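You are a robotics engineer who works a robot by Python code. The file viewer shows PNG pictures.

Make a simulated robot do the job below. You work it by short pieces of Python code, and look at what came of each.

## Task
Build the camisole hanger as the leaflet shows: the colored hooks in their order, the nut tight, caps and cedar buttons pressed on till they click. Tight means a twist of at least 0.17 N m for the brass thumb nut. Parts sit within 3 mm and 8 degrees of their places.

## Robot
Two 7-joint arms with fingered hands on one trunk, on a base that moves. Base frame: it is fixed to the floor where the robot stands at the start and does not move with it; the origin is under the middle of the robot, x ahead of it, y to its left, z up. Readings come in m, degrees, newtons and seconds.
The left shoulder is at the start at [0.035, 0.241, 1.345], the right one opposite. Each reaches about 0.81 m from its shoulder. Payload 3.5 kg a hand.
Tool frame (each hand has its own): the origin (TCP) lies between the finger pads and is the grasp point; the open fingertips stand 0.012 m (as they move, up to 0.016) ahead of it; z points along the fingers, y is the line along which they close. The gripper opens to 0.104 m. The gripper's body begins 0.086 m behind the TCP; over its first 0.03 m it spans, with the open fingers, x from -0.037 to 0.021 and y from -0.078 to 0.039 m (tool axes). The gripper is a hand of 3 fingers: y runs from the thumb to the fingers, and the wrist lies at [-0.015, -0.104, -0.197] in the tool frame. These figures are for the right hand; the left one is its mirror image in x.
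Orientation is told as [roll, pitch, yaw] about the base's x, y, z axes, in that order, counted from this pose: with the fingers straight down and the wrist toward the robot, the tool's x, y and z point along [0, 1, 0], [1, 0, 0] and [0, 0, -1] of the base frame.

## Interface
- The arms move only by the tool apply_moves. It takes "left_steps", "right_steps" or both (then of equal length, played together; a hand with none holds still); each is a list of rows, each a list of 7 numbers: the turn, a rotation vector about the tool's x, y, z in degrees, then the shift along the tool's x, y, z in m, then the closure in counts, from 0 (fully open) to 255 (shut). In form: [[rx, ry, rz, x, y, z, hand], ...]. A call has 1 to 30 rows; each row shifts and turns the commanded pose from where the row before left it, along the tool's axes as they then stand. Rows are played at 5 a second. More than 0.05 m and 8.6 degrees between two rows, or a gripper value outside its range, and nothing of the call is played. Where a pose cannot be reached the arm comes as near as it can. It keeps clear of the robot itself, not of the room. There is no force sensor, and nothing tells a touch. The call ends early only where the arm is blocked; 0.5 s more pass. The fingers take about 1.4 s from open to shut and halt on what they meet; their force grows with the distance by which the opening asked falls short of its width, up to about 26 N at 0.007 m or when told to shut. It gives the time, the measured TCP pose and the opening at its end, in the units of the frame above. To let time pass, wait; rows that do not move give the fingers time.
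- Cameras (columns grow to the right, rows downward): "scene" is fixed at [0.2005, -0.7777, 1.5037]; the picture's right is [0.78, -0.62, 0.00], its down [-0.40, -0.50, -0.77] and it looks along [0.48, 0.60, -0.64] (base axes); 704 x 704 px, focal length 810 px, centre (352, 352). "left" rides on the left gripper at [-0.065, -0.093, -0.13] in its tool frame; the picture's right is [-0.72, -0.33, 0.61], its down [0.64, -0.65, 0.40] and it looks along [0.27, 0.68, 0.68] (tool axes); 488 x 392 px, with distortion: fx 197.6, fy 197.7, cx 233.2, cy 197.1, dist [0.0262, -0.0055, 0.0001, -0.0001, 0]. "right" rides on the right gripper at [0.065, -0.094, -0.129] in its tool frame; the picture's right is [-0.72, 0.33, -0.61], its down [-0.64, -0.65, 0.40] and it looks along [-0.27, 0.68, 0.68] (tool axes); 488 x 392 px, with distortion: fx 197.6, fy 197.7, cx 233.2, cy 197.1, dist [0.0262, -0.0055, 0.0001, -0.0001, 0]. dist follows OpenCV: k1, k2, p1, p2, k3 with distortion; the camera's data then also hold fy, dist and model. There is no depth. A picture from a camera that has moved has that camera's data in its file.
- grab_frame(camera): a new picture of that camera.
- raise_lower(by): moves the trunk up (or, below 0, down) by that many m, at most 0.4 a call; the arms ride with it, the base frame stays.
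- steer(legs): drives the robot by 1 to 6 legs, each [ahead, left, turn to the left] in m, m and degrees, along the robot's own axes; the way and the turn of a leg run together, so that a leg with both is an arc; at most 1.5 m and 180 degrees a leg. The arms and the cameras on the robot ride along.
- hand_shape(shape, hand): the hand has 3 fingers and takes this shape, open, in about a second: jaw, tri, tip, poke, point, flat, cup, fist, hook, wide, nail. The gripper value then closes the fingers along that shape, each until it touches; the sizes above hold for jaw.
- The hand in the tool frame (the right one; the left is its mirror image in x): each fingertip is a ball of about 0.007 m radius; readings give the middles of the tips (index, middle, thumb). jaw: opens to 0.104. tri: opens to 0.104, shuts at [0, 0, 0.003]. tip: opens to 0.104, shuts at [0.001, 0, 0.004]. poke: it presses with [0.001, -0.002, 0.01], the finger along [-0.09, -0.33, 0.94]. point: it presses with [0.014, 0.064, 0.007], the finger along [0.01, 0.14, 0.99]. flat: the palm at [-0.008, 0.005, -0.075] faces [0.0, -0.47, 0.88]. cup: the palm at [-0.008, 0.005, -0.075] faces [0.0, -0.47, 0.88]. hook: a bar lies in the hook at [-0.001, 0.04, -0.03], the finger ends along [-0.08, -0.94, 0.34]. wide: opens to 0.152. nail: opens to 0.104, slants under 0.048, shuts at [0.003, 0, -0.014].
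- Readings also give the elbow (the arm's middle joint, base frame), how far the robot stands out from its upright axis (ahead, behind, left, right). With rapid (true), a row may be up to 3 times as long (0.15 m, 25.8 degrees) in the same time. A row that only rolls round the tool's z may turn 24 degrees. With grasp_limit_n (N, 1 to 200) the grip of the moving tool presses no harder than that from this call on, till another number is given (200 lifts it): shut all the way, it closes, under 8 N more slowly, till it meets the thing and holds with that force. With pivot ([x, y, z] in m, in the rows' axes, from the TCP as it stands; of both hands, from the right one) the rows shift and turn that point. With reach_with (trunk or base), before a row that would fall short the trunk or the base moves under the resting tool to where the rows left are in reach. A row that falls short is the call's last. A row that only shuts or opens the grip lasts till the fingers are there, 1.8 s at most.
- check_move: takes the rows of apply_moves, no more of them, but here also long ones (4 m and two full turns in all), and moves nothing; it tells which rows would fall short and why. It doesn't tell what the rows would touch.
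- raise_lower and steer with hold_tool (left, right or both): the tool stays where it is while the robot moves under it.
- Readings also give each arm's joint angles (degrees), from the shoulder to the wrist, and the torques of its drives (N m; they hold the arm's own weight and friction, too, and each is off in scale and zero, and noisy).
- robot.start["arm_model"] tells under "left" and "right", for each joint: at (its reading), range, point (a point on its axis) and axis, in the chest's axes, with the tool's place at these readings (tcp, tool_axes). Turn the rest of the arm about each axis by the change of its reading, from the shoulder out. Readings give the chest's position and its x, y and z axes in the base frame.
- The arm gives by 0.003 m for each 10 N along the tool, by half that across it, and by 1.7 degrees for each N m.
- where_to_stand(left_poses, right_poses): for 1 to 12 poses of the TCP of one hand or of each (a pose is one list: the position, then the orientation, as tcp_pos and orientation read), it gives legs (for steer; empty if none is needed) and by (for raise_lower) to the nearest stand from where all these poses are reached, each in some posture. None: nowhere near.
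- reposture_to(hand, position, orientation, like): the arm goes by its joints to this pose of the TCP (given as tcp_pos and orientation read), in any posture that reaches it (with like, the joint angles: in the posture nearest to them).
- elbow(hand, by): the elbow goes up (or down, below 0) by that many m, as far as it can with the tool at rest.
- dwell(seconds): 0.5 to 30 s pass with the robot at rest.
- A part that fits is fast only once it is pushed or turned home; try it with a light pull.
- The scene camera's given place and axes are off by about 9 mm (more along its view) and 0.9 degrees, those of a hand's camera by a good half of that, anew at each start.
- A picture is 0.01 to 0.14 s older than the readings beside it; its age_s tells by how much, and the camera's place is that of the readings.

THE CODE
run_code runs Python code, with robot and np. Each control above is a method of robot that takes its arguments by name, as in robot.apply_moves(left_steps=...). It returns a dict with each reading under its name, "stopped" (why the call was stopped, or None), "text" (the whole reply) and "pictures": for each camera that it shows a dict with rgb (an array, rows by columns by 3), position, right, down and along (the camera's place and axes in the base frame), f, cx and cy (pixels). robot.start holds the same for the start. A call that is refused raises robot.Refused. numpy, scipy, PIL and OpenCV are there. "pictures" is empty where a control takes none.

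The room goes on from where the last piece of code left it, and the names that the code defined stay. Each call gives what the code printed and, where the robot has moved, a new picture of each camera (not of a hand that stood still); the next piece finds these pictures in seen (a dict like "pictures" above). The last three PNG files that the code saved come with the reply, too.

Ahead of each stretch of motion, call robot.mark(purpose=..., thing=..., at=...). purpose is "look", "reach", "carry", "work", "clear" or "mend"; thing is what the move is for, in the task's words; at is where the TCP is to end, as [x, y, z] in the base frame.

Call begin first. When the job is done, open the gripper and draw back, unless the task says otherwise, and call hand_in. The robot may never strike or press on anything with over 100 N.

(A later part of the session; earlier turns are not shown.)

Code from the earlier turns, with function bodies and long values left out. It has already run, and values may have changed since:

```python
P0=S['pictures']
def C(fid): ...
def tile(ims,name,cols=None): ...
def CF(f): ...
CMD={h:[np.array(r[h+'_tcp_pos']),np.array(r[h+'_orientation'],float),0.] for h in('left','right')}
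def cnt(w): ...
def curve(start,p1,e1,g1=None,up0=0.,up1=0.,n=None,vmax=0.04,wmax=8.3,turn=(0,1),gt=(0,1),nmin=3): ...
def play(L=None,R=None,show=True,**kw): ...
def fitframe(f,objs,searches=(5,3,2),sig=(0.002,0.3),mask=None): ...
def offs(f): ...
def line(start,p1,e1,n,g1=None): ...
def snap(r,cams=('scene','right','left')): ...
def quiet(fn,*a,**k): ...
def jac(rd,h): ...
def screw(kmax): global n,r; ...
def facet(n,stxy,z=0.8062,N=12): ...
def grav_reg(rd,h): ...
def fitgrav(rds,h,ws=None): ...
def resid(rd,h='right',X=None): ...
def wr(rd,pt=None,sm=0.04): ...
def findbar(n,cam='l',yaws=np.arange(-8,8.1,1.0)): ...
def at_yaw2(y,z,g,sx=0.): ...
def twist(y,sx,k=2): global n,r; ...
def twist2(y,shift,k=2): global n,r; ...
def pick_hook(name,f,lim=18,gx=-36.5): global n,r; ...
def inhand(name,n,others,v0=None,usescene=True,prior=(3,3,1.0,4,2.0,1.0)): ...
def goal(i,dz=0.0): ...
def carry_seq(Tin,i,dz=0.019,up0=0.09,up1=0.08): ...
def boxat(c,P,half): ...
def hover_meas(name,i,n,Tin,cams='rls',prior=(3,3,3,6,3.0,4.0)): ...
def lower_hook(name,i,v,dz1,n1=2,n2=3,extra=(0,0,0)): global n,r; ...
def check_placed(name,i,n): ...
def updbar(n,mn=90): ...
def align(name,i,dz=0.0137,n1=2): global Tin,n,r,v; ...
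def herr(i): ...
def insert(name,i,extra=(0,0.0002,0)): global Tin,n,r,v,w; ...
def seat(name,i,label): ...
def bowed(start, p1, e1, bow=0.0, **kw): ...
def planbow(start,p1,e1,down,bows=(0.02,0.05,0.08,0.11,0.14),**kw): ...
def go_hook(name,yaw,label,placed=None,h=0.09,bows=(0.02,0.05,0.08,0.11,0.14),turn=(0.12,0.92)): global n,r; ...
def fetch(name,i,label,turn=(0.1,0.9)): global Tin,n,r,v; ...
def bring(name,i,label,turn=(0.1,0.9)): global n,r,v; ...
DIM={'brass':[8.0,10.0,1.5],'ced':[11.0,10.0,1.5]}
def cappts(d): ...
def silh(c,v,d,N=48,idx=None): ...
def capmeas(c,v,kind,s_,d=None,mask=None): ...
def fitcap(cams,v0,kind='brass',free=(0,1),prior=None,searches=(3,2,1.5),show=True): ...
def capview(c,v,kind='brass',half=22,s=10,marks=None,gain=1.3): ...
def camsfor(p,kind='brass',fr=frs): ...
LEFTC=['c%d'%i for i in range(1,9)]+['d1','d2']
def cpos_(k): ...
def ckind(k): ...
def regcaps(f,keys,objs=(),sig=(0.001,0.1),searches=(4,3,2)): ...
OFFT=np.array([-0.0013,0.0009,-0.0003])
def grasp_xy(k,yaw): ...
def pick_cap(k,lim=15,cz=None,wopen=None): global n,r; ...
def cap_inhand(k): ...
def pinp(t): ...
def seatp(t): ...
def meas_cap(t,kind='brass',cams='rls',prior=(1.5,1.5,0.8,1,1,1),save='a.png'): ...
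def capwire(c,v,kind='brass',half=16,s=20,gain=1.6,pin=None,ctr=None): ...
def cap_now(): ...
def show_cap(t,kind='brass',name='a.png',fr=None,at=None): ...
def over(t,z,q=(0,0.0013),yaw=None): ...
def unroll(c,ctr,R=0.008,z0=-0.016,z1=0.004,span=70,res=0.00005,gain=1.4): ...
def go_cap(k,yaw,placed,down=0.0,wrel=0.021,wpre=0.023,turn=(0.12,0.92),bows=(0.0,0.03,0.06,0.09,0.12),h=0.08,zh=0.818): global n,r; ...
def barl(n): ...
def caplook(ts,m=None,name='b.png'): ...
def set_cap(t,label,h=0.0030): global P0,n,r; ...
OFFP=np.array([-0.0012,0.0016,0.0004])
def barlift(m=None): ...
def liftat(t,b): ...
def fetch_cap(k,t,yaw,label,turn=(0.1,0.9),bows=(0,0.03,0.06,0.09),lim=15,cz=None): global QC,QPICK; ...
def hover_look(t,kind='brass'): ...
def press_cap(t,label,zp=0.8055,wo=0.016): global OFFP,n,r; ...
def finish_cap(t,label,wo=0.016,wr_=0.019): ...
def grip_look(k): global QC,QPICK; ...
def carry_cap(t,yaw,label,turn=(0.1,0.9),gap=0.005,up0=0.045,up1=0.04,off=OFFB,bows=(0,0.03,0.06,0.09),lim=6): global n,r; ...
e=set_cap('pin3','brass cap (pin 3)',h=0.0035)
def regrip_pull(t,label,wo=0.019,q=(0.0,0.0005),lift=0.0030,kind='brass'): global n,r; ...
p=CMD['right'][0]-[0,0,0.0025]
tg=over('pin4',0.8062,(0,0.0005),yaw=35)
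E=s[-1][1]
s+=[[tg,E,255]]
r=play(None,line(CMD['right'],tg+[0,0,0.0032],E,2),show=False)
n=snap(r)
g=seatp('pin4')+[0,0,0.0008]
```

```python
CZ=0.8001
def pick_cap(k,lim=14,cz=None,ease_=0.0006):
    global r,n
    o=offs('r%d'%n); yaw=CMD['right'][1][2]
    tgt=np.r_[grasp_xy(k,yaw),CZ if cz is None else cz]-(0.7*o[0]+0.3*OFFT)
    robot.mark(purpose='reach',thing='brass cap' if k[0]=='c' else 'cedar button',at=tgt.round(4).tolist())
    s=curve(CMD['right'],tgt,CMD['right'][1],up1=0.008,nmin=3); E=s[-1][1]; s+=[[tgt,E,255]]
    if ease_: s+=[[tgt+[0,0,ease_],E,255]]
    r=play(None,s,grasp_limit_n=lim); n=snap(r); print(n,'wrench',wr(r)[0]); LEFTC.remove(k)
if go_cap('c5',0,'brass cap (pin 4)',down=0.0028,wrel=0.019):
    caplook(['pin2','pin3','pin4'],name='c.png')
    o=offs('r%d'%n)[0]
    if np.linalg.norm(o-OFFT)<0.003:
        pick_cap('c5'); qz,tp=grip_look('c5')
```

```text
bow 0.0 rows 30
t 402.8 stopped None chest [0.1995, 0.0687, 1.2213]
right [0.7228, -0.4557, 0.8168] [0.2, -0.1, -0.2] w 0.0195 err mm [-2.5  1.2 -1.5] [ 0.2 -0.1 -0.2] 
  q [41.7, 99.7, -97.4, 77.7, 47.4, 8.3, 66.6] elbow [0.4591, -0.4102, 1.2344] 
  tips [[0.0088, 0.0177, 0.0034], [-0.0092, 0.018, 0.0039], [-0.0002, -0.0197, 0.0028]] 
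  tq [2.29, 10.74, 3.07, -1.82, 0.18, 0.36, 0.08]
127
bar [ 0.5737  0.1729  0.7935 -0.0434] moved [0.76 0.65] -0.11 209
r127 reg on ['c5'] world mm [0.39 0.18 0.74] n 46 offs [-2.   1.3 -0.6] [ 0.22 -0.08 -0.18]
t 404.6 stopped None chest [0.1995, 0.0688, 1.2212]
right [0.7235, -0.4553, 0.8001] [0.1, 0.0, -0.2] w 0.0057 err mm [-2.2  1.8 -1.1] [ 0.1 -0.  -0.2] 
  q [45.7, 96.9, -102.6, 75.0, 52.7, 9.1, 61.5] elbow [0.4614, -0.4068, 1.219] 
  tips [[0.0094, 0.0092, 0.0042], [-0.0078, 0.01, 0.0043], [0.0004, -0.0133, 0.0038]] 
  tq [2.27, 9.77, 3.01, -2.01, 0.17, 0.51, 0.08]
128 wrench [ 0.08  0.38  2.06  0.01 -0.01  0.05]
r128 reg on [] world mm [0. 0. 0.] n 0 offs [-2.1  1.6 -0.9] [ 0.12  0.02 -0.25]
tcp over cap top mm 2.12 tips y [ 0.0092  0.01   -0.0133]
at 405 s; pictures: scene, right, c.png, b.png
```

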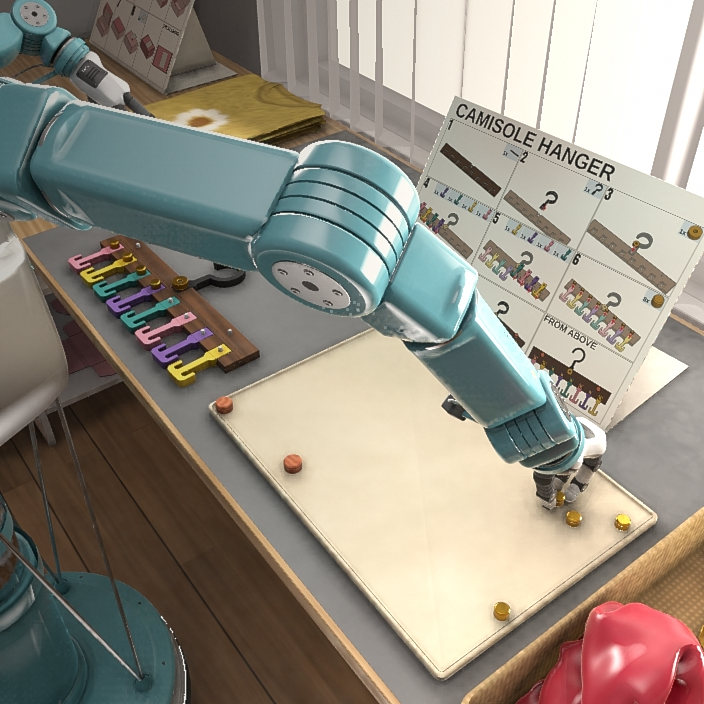

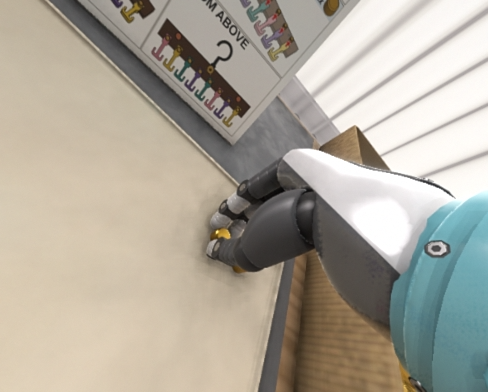

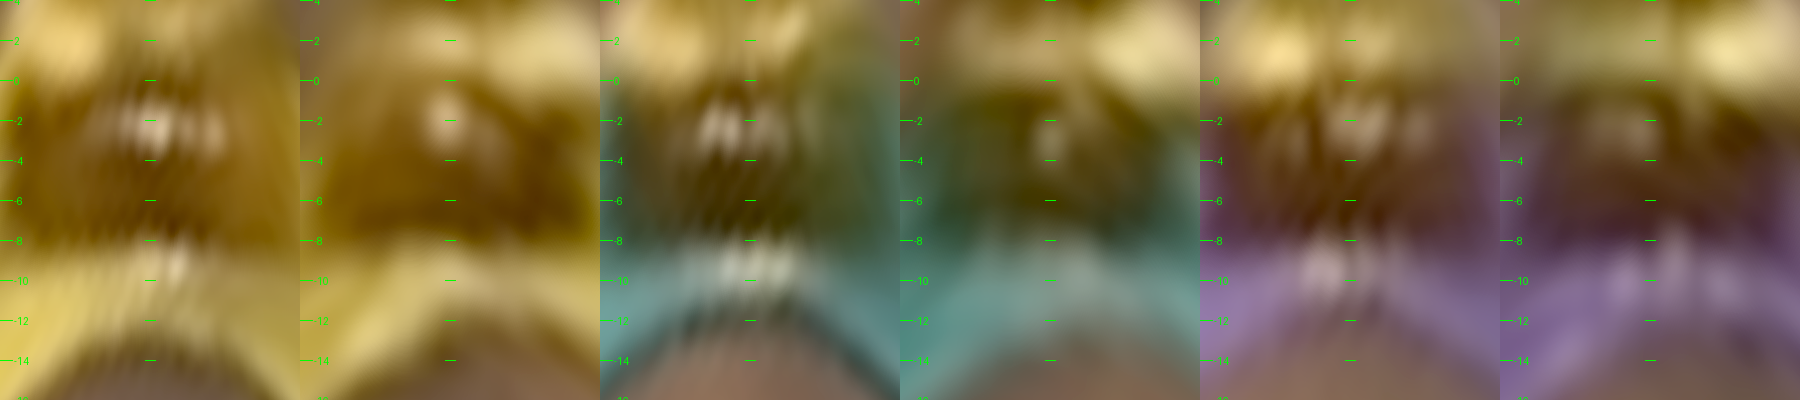

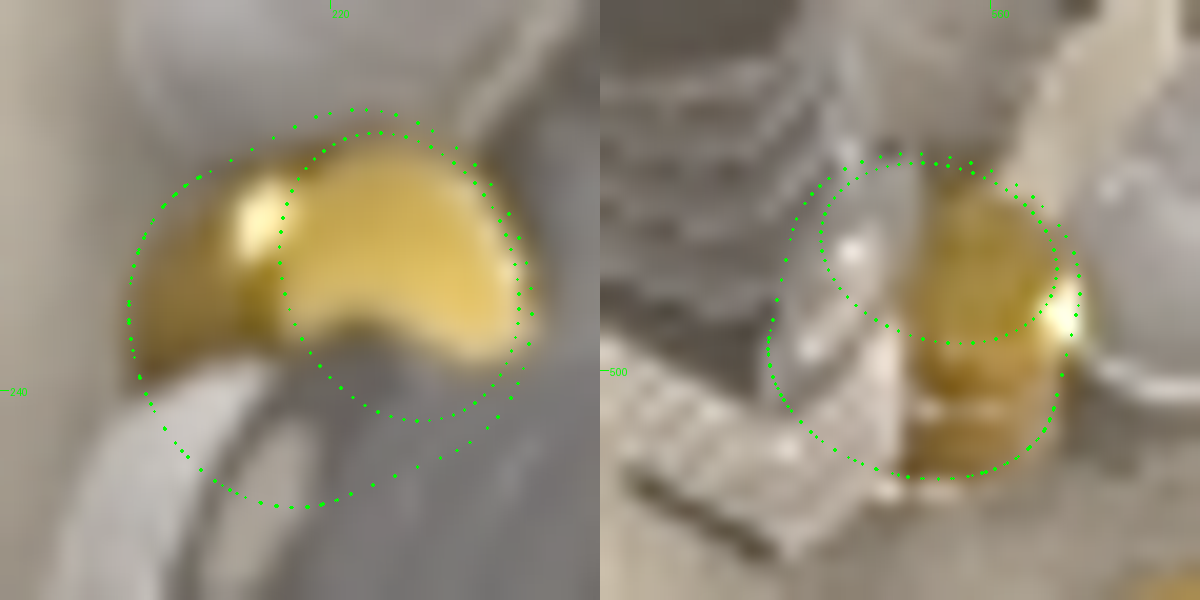

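```python
QC=np.array([-0.0006,-0.0001,0.0022]); OFFB=np.array([-0.002,0.0016,0.0002])
if carry_cap('pin5',-18,'brass cap (pin 5)',off=OFFB,turn=(0.3,0.95)): hover_look('pin5')
```

```text
bow 0 rows 28
t 410.7 stopped None chest [0.1994, 0.0686, 1.2216]
right [0.5603, 0.1491, 0.8165] [0.0, 0.1, -18.2] w 0.0067 err mm [-0.8  1.3 -0.3] [ 0.   0.1 -0.2] 
  q [72.2, 17.0, -105.8, 108.3, 38.4, -107.4, 143.4] elbow [0.5939, -0.0643, 1.0898] 
  tips [[0.0077, 0.0092, 0.0039], [-0.0089, 0.0113, 0.0029], [0.0014, -0.0132, 0.0034]] 
  tq [11.05, -0.95, 5.22, 1.99, -0.33, -0.5, 0.16]
129
bar [ 0.5737  0.1728  0.7935 -0.0669] moved [ 0.05 -0.08] -0.02 149
offs [-0.8  1.8  0.6] [-0.   0.1 -0.2] cap-seat [ 1.11  0.29 11.71] QC [-0.0006 -0.0001  0.0022] F [-0.59 -0.24 -0.44]
at 411 s; pictures: scene, right, a.png
```

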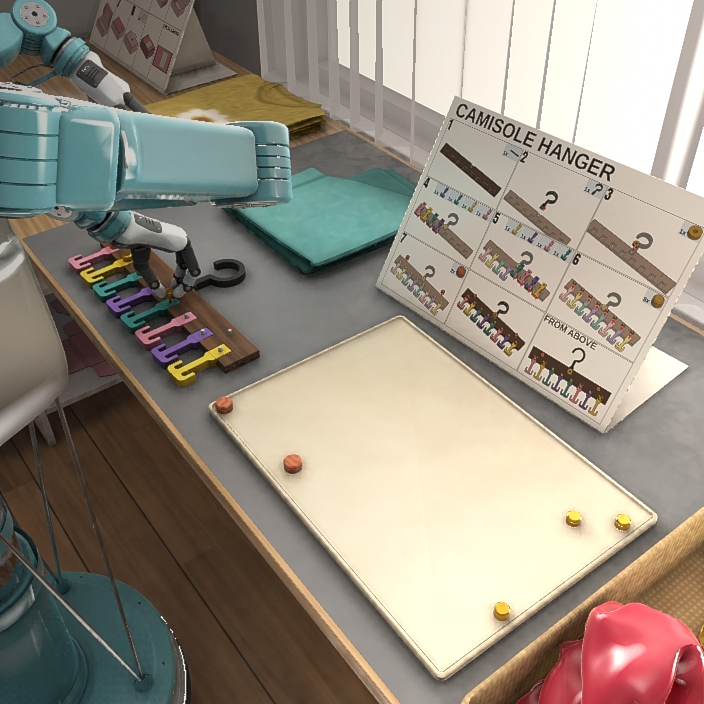

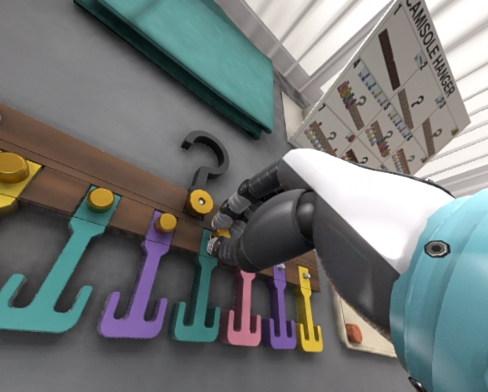

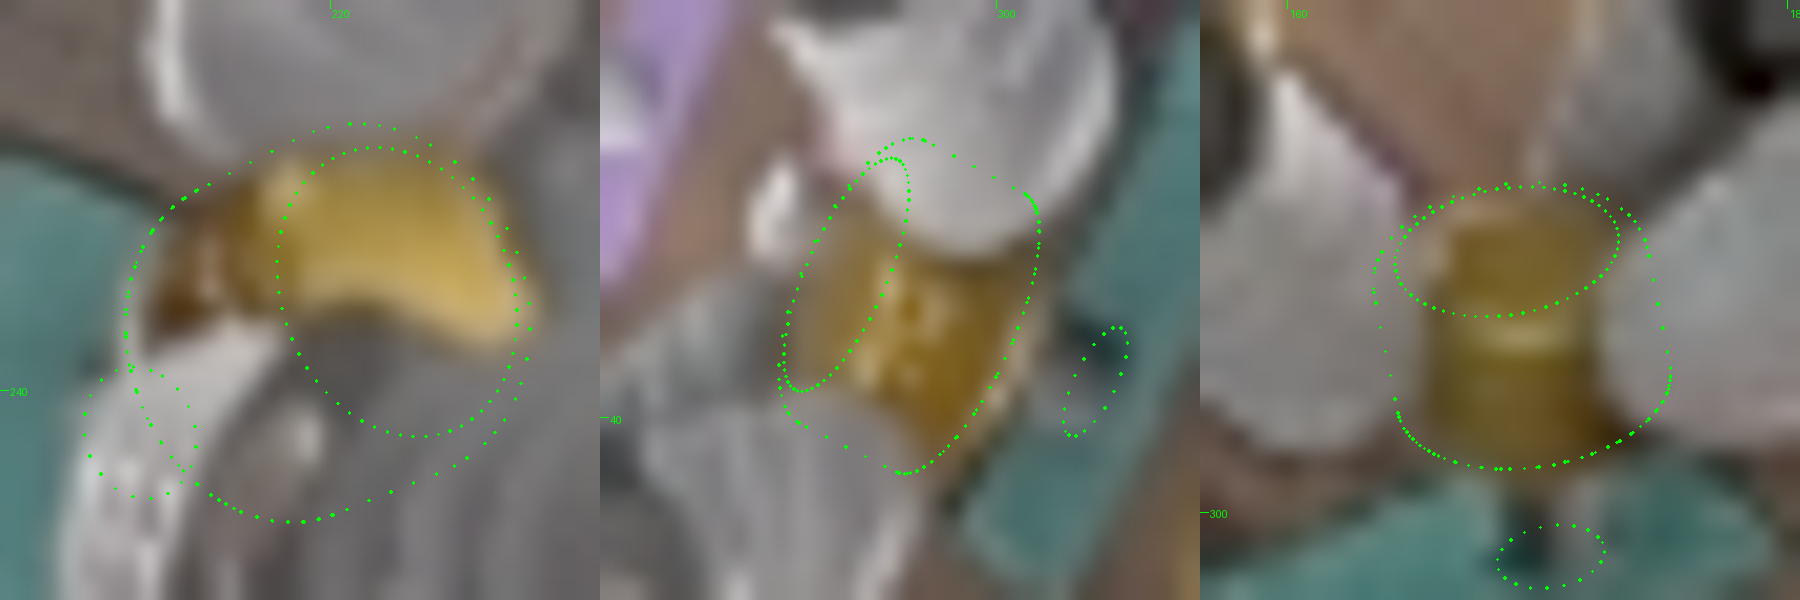

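```python
QC=np.array([-0.0011,0.0001,0.0023])
def finish_cap(t,label,wo=0.016,wr_=0.019,zp=0.8015):
    kind='brass' if t.startswith('pin') else 'ced'
    e=set_cap(t,label)
    if not (e[2]<0.0050 and np.linalg.norm(e[:2])<0.0022): print('not entered?'); hover_look(t,kind); return False
    d,F=press_cap(t,label,wo=wo,zp=zp)
    if d[2]>0.0130 or d[2]<0.008: print('not down?'); return False
    regrip_pull(t,label,wo=wr_,kind=kind); return True
finish_cap('pin5','brass cap (pin 5)',wr_=0.018)
```

```text
err [ 1.15 -0.25 11.61]
bar [ 0.5738  0.1729  0.7935 -0.0735] moved [0.02 0.05] -0.01 128
130 cap-seat [-1.06  0.79  3.14] F [-1.09 -0.56 -1.07] w 0.0068
bar [ 0.5739  0.1729  0.7935 -0.0509] moved [0.15 0.06] 0.02 143
131 press: tcp-seat [ 0.2  0.8 11.1] F [ 3.85  2.58 31.09] [[0.0082, 0.0015, 0.0042], [-0.0089, -0.0005, 0.0027], [0.0002, -0.0056, 0.0033]]
133 pull F [ 0.1   0.04 -2.65] tips [[0.0085, 0.0118, 0.0041], [-0.0092, 0.0101, 0.0042], [0.0, -0.0117, 0.003]] bar lifted at the pin, mm [1.32 0.26 0.55] tcp [0.5585, 0.1485, 0.807]
at 419 s; pictures: scene, right, b.png, a.png
```

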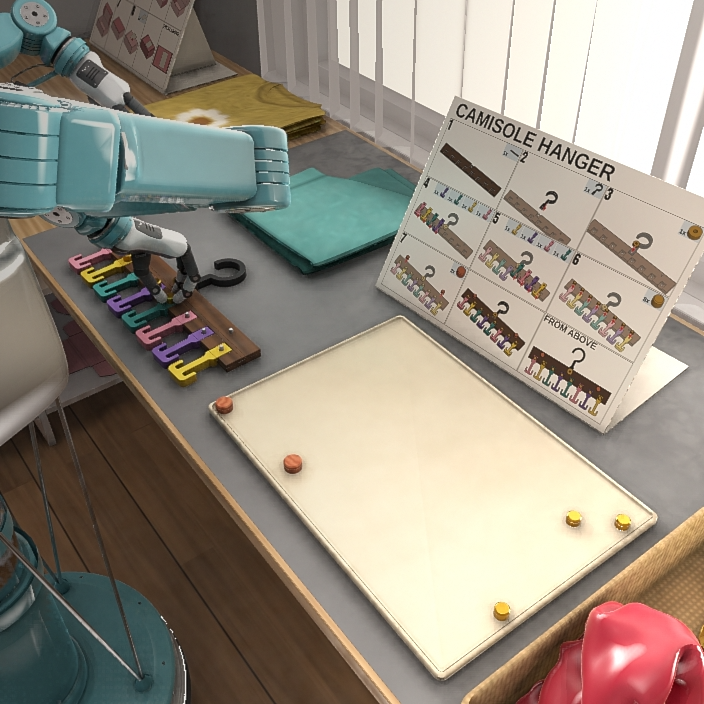

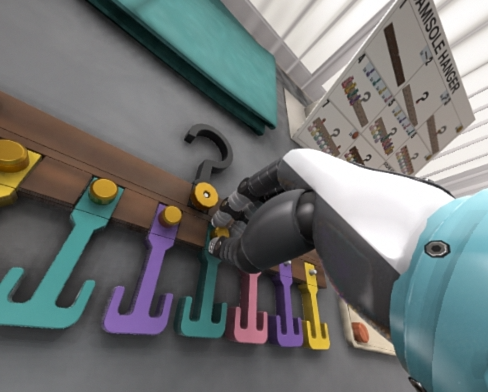

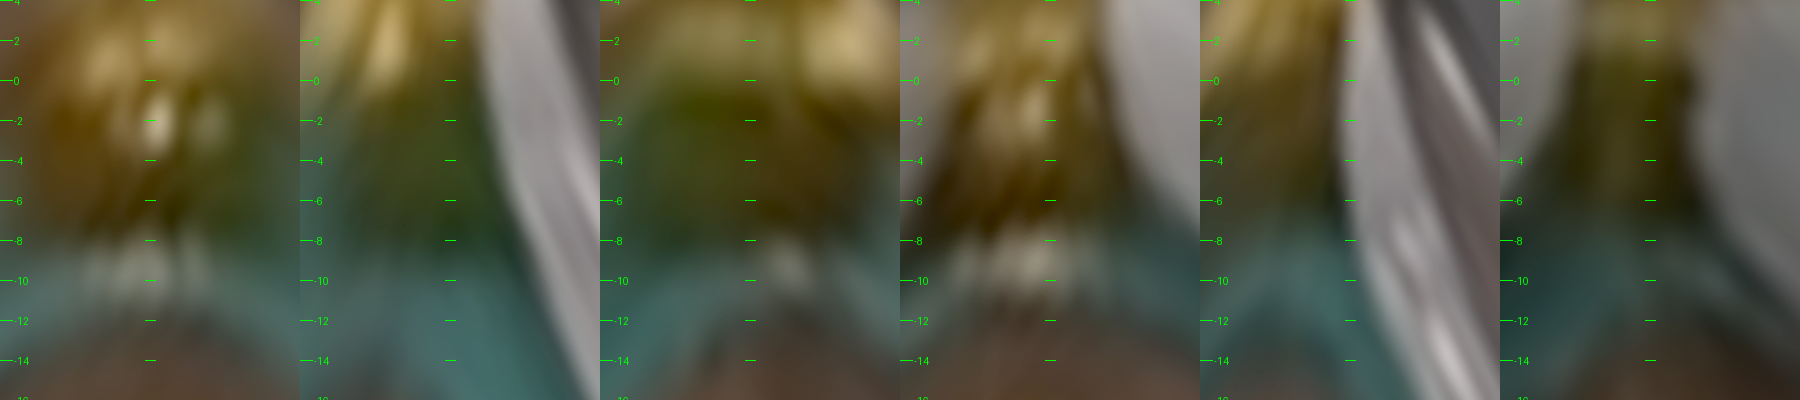

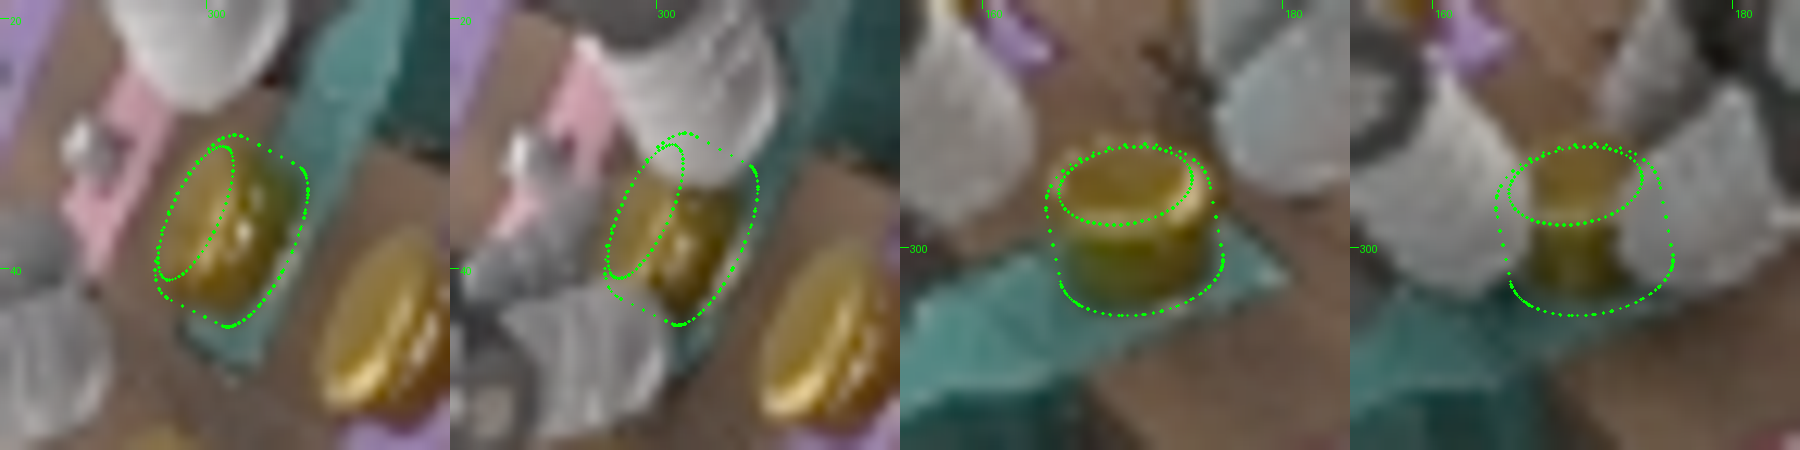

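```python
if go_cap('c6',0,'brass cap (pin 5)',down=0.0026,wrel=0.018):
    caplook(['pin3','pin4','pin5'],name='c.png')
    o=offs('r%d'%n)[0]
    if np.linalg.norm(o-OFFT)<0.003:
        pick_cap('c6'); qz,tp=grip_look('c6')
```

```text
bow 0.0 rows 29
t 427.1 stopped None chest [0.2011, 0.0679, 1.2217]
right [0.7134, -0.4872, 0.8182] [0.1, -0.3, -0.1] w 0.0229 err mm [-2.5  0.6 -0.1] [ 0.1 -0.3 -0.1] 
  q [44.9, 99.0, -104.0, 71.6, 42.3, 14.5, 72.2] elbow [0.4569, -0.4121, 1.2318] 
  tips [[0.0091, 0.0187, 0.0045], [-0.0093, 0.0192, 0.0037], [-0.0004, -0.0192, 0.0029]] 
  tq [1.93, 10.19, 2.79, -2.44, 0.24, 0.4, 0.09]
134
bar [0.5752 0.1733 0.7935 0.2297] moved [1.23 0.53] 0.28 196
r134 reg on ['c6'] world mm [0.55 0.93 0.45] n 43 offs [-1.6  1.7  0.6] [ 0.05 -0.29 -0.05]
t 429.1 stopped None chest [0.2009, 0.0679, 1.2217]
right [0.715, -0.4865, 0.8005] [0.1, -0.3, 0.0] w 0.0091 err mm [-1.1  1.9  0.1] [ 0.1 -0.3  0. ] 
  q [46.9, 95.9, -108.4, 68.5, 48.5, 15.9, 67.1] elbow [0.4628, -0.4074, 1.2142] 
  tips [[0.0086, 0.0093, 0.0044], [-0.0086, 0.011, 0.0031], [-0.0002, -0.0136, 0.0028]] 
  tq [1.65, 9.72, 2.32, -2.52, 0.24, 0.39, 0.07]
135 wrench [-0.17  0.1   2.34  0.01 -0.01  0.04]
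r135 reg on [] world mm [0. 0. 0.] n 0 offs [-1.6  1.4 -0.1] [ 0.03 -0.28 -0.04]
tcp over cap top mm 2.09 tips y [ 0.0093  0.011  -0.0136]
at 429 s; pictures: scene, right, c.png, b.png
```

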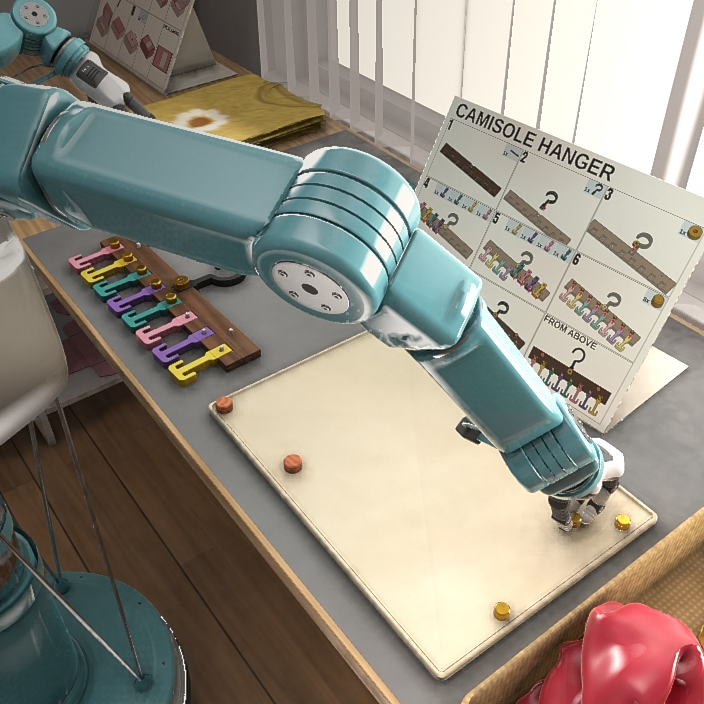

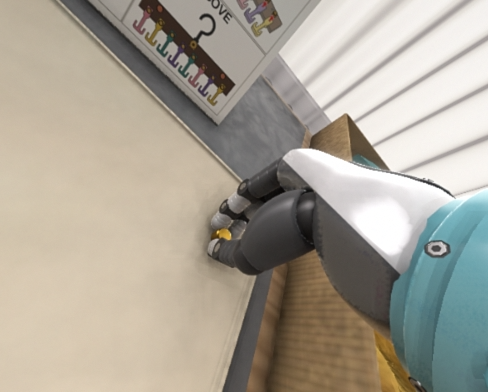

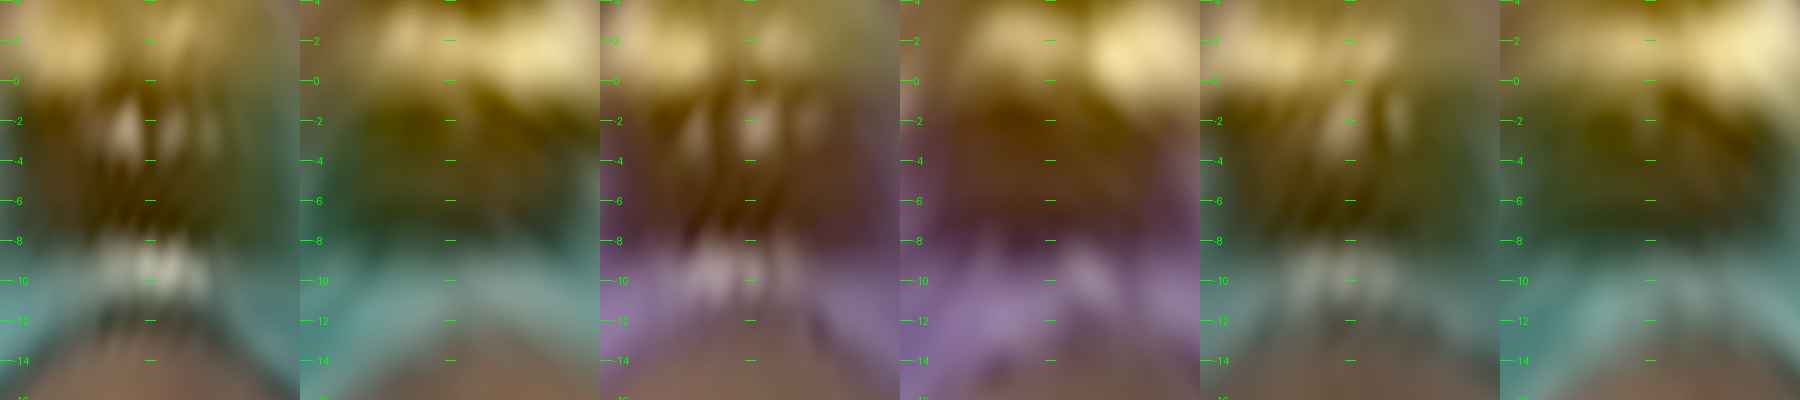

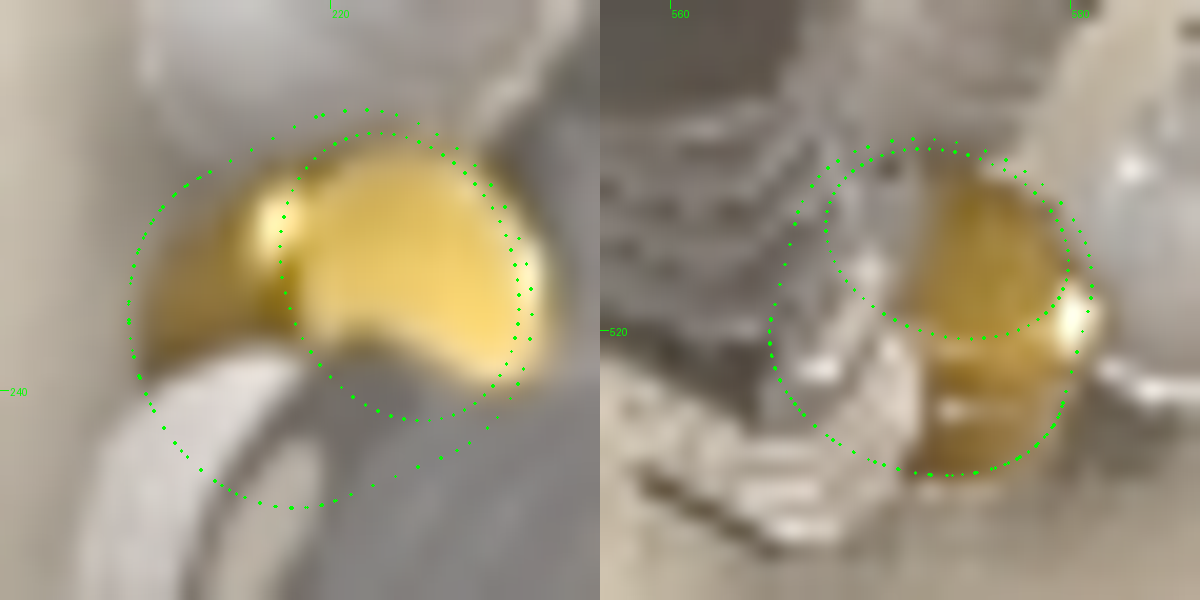

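```python
QC=np.array([-0.0013,0.0002,0.0022]); OFFB=np.array([-0.0014,0.0016,0.0003])
if carry_cap('pin6',-18,'brass cap (pin 6)',off=OFFB,turn=(0.3,0.95)): hover_look('pin6')
```

```text
bow 0 rows 27
t 434.8 stopped None chest [0.1999, 0.0672, 1.2205]
right [0.5615, 0.1032, 0.8179] [0.1, 0.0, -18.4] w 0.0077 err mm [-0.8  2.3  1.2] [ 0.1 -0.  -0.4] 
  q [73.3, 24.6, -109.1, 117.4, 36.7, -107.3, 146.4] elbow [0.6074, -0.103, 1.0949] 
  tips [[0.0086, 0.0093, 0.0044], [-0.0087, 0.0115, 0.0045], [0.0001, -0.0118, 0.0038]] 
  tq [10.62, -0.25, 4.56, 2.26, -0.42, -0.33, 0.08]
136
bar [0.5753 0.1731 0.7935 0.2178] moved [ 0.08 -0.18] -0.01 122
offs [0.1 1.9 1. ] [ 0.1  0.  -0.4] cap-seat [ 1.43  0.45 11.95] QC [-0.0013  0.0002  0.0022] F [0.01 0.05 0.81]
at 435 s; pictures: scene, right, a.png
```

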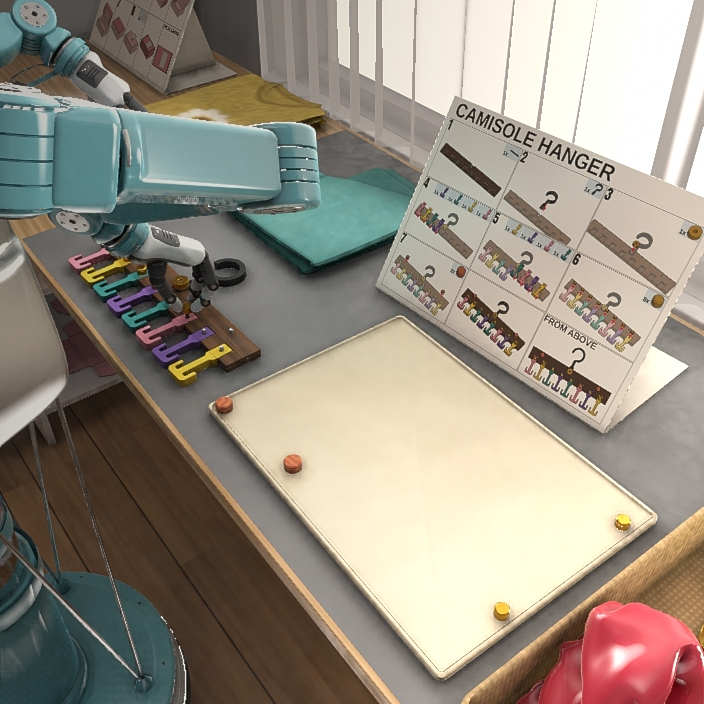

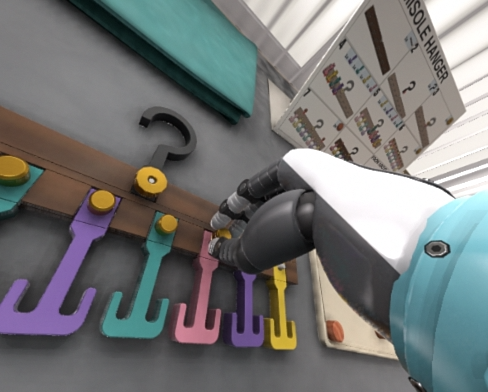

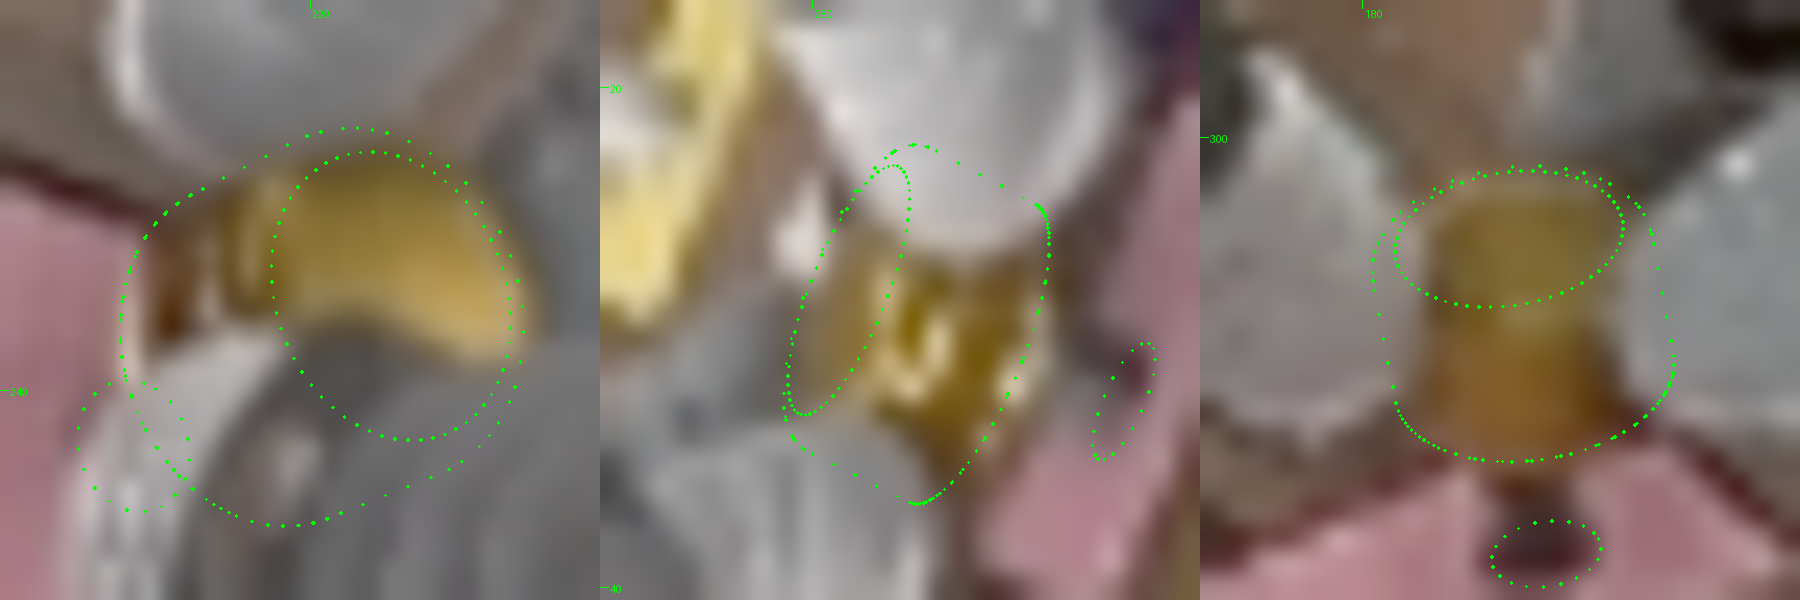

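```python
QC=np.array([-0.0015,0.0001,0.0024])
def set_cap(t,label,h=0.0030,bias=None):
    global r,n,P0
    bias=BIAS if bias is None else bias
    e=cap_now()-seatp(t); print('err',(e*1e3).round(2)); P0=CMD['right'][0]-e+bias; E=CMD['right'][1]
    s=line(CMD['right'],P0+[0,0,0.0078],E,1); s+=line(s[-1],P0+[0,0,h],E,2)
    robot.mark(purpose='carry',thing=label,at=s[-1][0].round(4).tolist())
    r=play(None,s,show=False); n=snap(r); updbar(n)
    quiet(fitframe,'r%d'%n,['bar'],sig=(0.001,0.1),searches=(4,3,2,1.5)); e=cap_now()-seatp(t); print(n,'cap-seat',(e*1e3).round(2),'F',wr(r)[0][:3],'w',r['right_grip_width'])
    return e
BIAS=np.array([0.0005,-0.0002,0])
finish_cap('pin6','brass cap (pin 6)')
```

```text
err [ 1.27  0.29 11.75]
bar [0.5754 0.173  0.7935 0.3171] moved [ 0.15 -0.12] 0.1 104
137 cap-seat [-0.45  0.26  3.3 ] F [-0.22  0.82  1.32] w 0.0084
bar [0.5755 0.1732 0.7935 0.2944] moved [0.12 0.22] -0.02 115
138 press: tcp-seat [ 0.2  2.3 11.8] F [ 2.67  1.36 31.61] [[0.009, 0.0006, 0.0041], [-0.0091, 0.0008, 0.0024], [-0.0013, -0.0047, 0.0018]]
140 pull F [-0.2   0.03 -3.06] tips [[0.0083, 0.0117, 0.0043], [-0.0091, 0.0099, 0.0039], [-0.0002, -0.0107, 0.0023]] bar lifted at the pin, mm [ 1.75 -0.72  1.47] tcp [0.5621, 0.0993, 0.8069]
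at 443 s; pictures: scene, right, b.png, a.png
```

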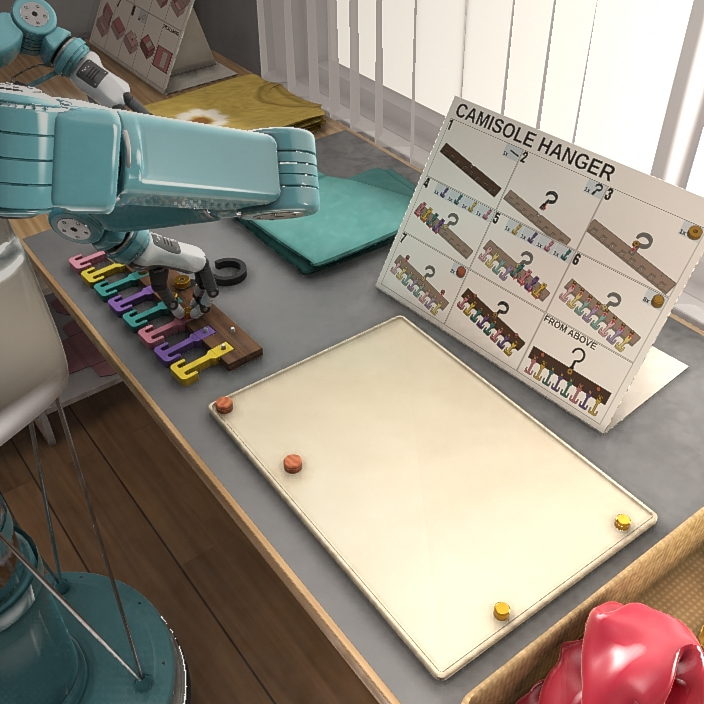

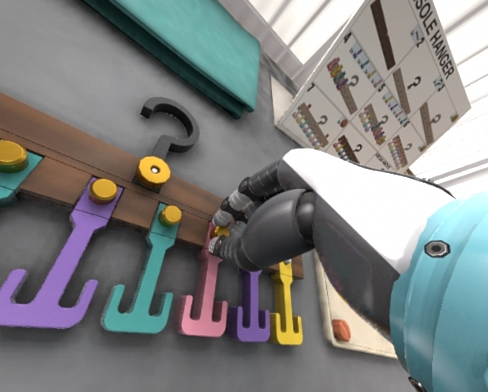

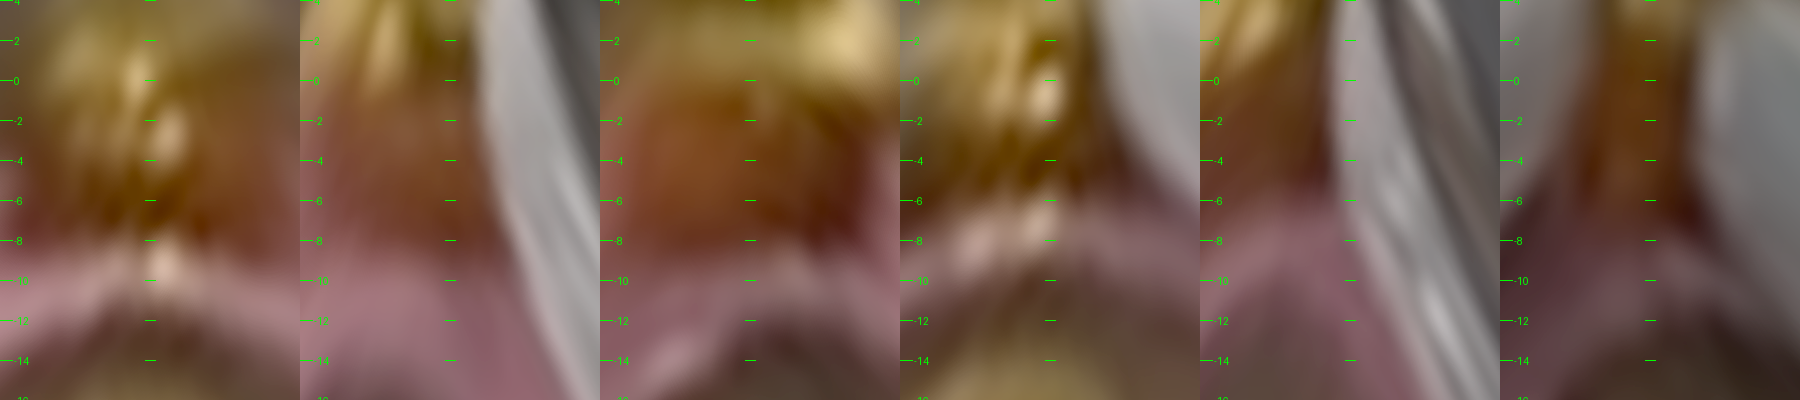

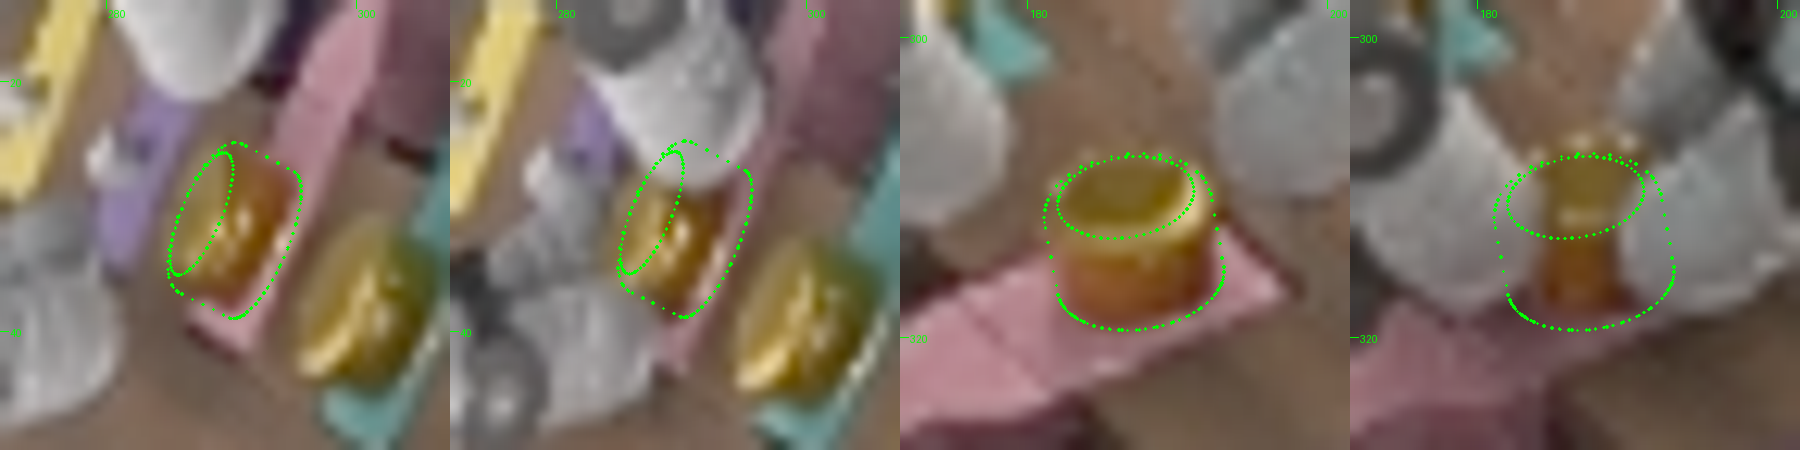

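```python
if go_cap('c7',10,'brass cap (pin 6)',down=0.0028,wrel=0.019,wpre=0.021):
    caplook(['pin4','pin5','pin6'],name='c.png')
    o=offs('r%d'%n)[0]
    if np.linalg.norm(o-OFFT)<0.003:
        pick_cap('c7'); qz,tp=grip_look('c7')
```

```text
bow 0.0 rows 29
t 451.2 stopped None chest [0.2009, 0.0687, 1.2196]
right [0.7527, -0.5247, 0.8176] [0.2, -0.1, 9.6] w 0.0194 err mm [-1.2 -0.3 -0.7] [ 0.2 -0.1 -0.4] 
  q [5.5, 84.8, -59.7, 38.0, 11.7, 37.4, 94.2] elbow [0.4824, -0.3937, 1.1672] 
  tips [[0.0087, 0.0176, 0.004], [-0.0095, 0.0166, 0.0042], [-0.0002, -0.0176, 0.0034]] 
  tq [1.89, 14.97, 2.4, -2.66, 0.45, -0.01, 0.08]
141
bar [0.5774 0.1732 0.7935 0.6937] moved [1.77 0.21] 0.41 154
r141 reg on ['c7'] world mm [0.66 1.71 0.32] n 39 offs [-1.   1.6 -0.4] [ 0.16 -0.12 -0.43]
t 453.3 stopped None chest [0.2009, 0.0687, 1.2196]
right [0.7507, -0.5229, 0.7998] [0.2, -0.1, 9.6] w 0.0093 err mm [-3.   2.  -1.3] [ 0.2 -0.1 -0.4] 
  q [8.9, 80.1, -59.7, 32.0, 7.1, 39.1, 95.1] elbow [0.482, -0.3883, 1.1423] 
  tips [[0.0089, 0.0102, 0.0037], [-0.0105, 0.012, 0.0036], [0.0004, -0.0104, 0.0028]] 
  tq [2.47, 13.95, 2.46, -3.11, 0.36, 0.05, 0.09]
142 wrench [-0.31 -0.06  1.86  0.   -0.    0.02]
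r142 reg on [] world mm [0. 0. 0.] n 0 offs [-2.7  2.2 -1.2] [ 0.19 -0.09 -0.38]
tcp over cap top mm 1.74 tips y [ 0.0102  0.012  -0.0104]
at 453 s; pictures: scene, right, c.png, b.png
```

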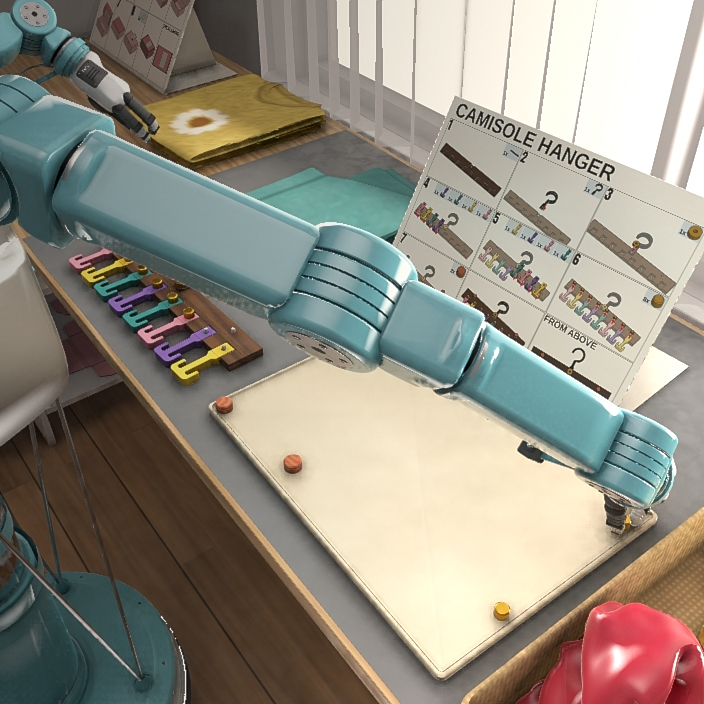

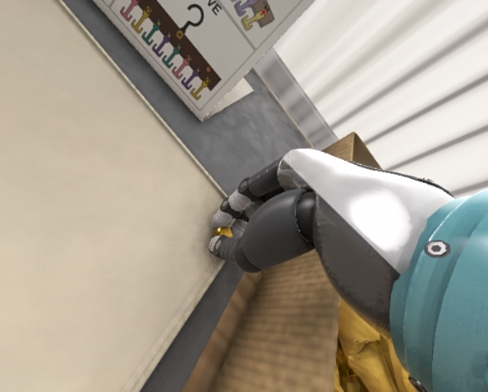

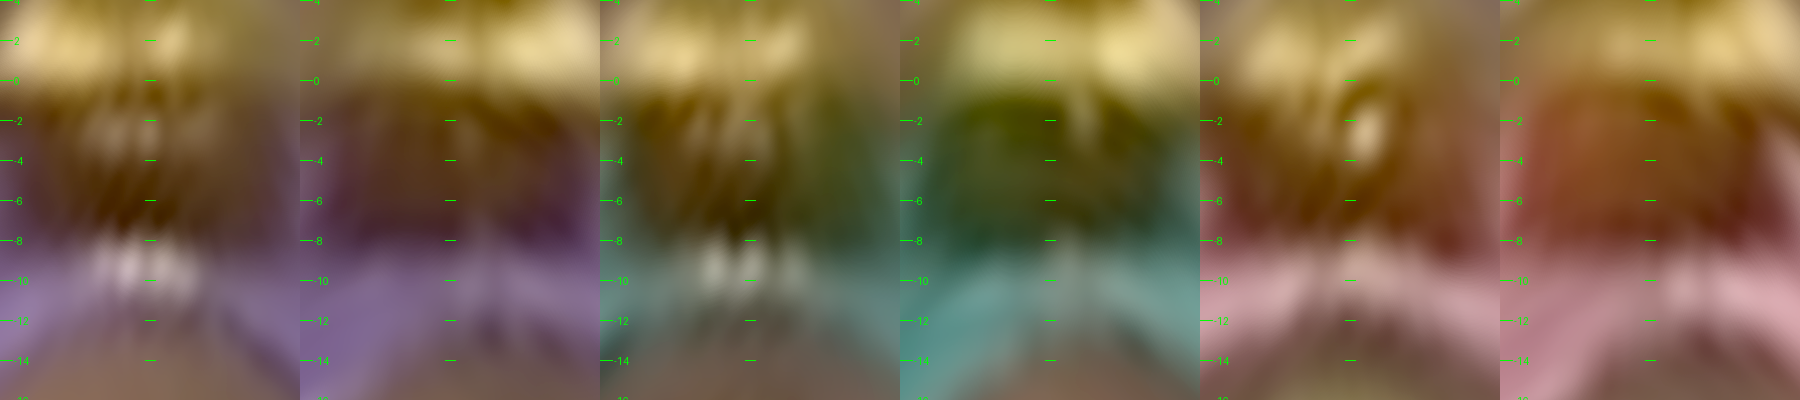

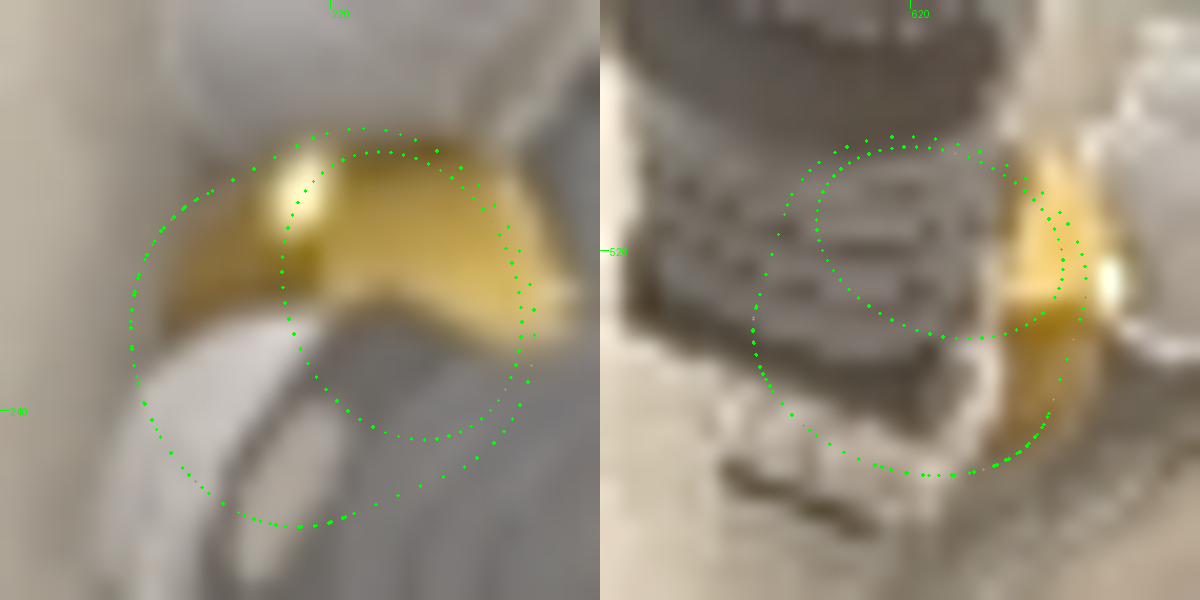

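```python
QC=np.array([-0.0013,0.0012,0.0020]); OFFB=np.array([-0.0005,0.0018,0.0006])
if carry_cap('pin7',-18,'brass cap (pin 7)',off=OFFB,turn=(0.3,0.95)): hover_look('pin7')
```

```text
bow 0 rows 27
t 460.0 stopped None chest [0.2006, 0.0673, 1.2194]
right [0.5632, 0.0549, 0.8147] [0.0, -0.2, -18.0] w 0.0087 err mm [-0.6  2.1 -1.5] [-0.1 -0.2 -0. ] 
  q [70.8, 33.5, -109.7, 125.3, 30.9, -108.2, 145.0] elbow [0.605, -0.1503, 1.093] 
  tips [[0.0089, 0.0102, 0.0037], [-0.0083, 0.0122, 0.0037], [-0.0007, -0.0117, 0.0023]] 
  tq [9.73, 0.48, 4.19, 2.58, -0.44, -0.43, 0.15]
143
bar [0.5775 0.1732 0.7935 0.6518] moved [ 0.09 -0.02] -0.04 94
offs [-0.5  2.4  1.3] [-0.1 -0.2  0. ] cap-seat [ 0.03  0.58 12.04] QC [-0.0013  0.0012  0.002 ] F [-0.15  0.12  0.48]
at 460 s; pictures: scene, right, a.png
```

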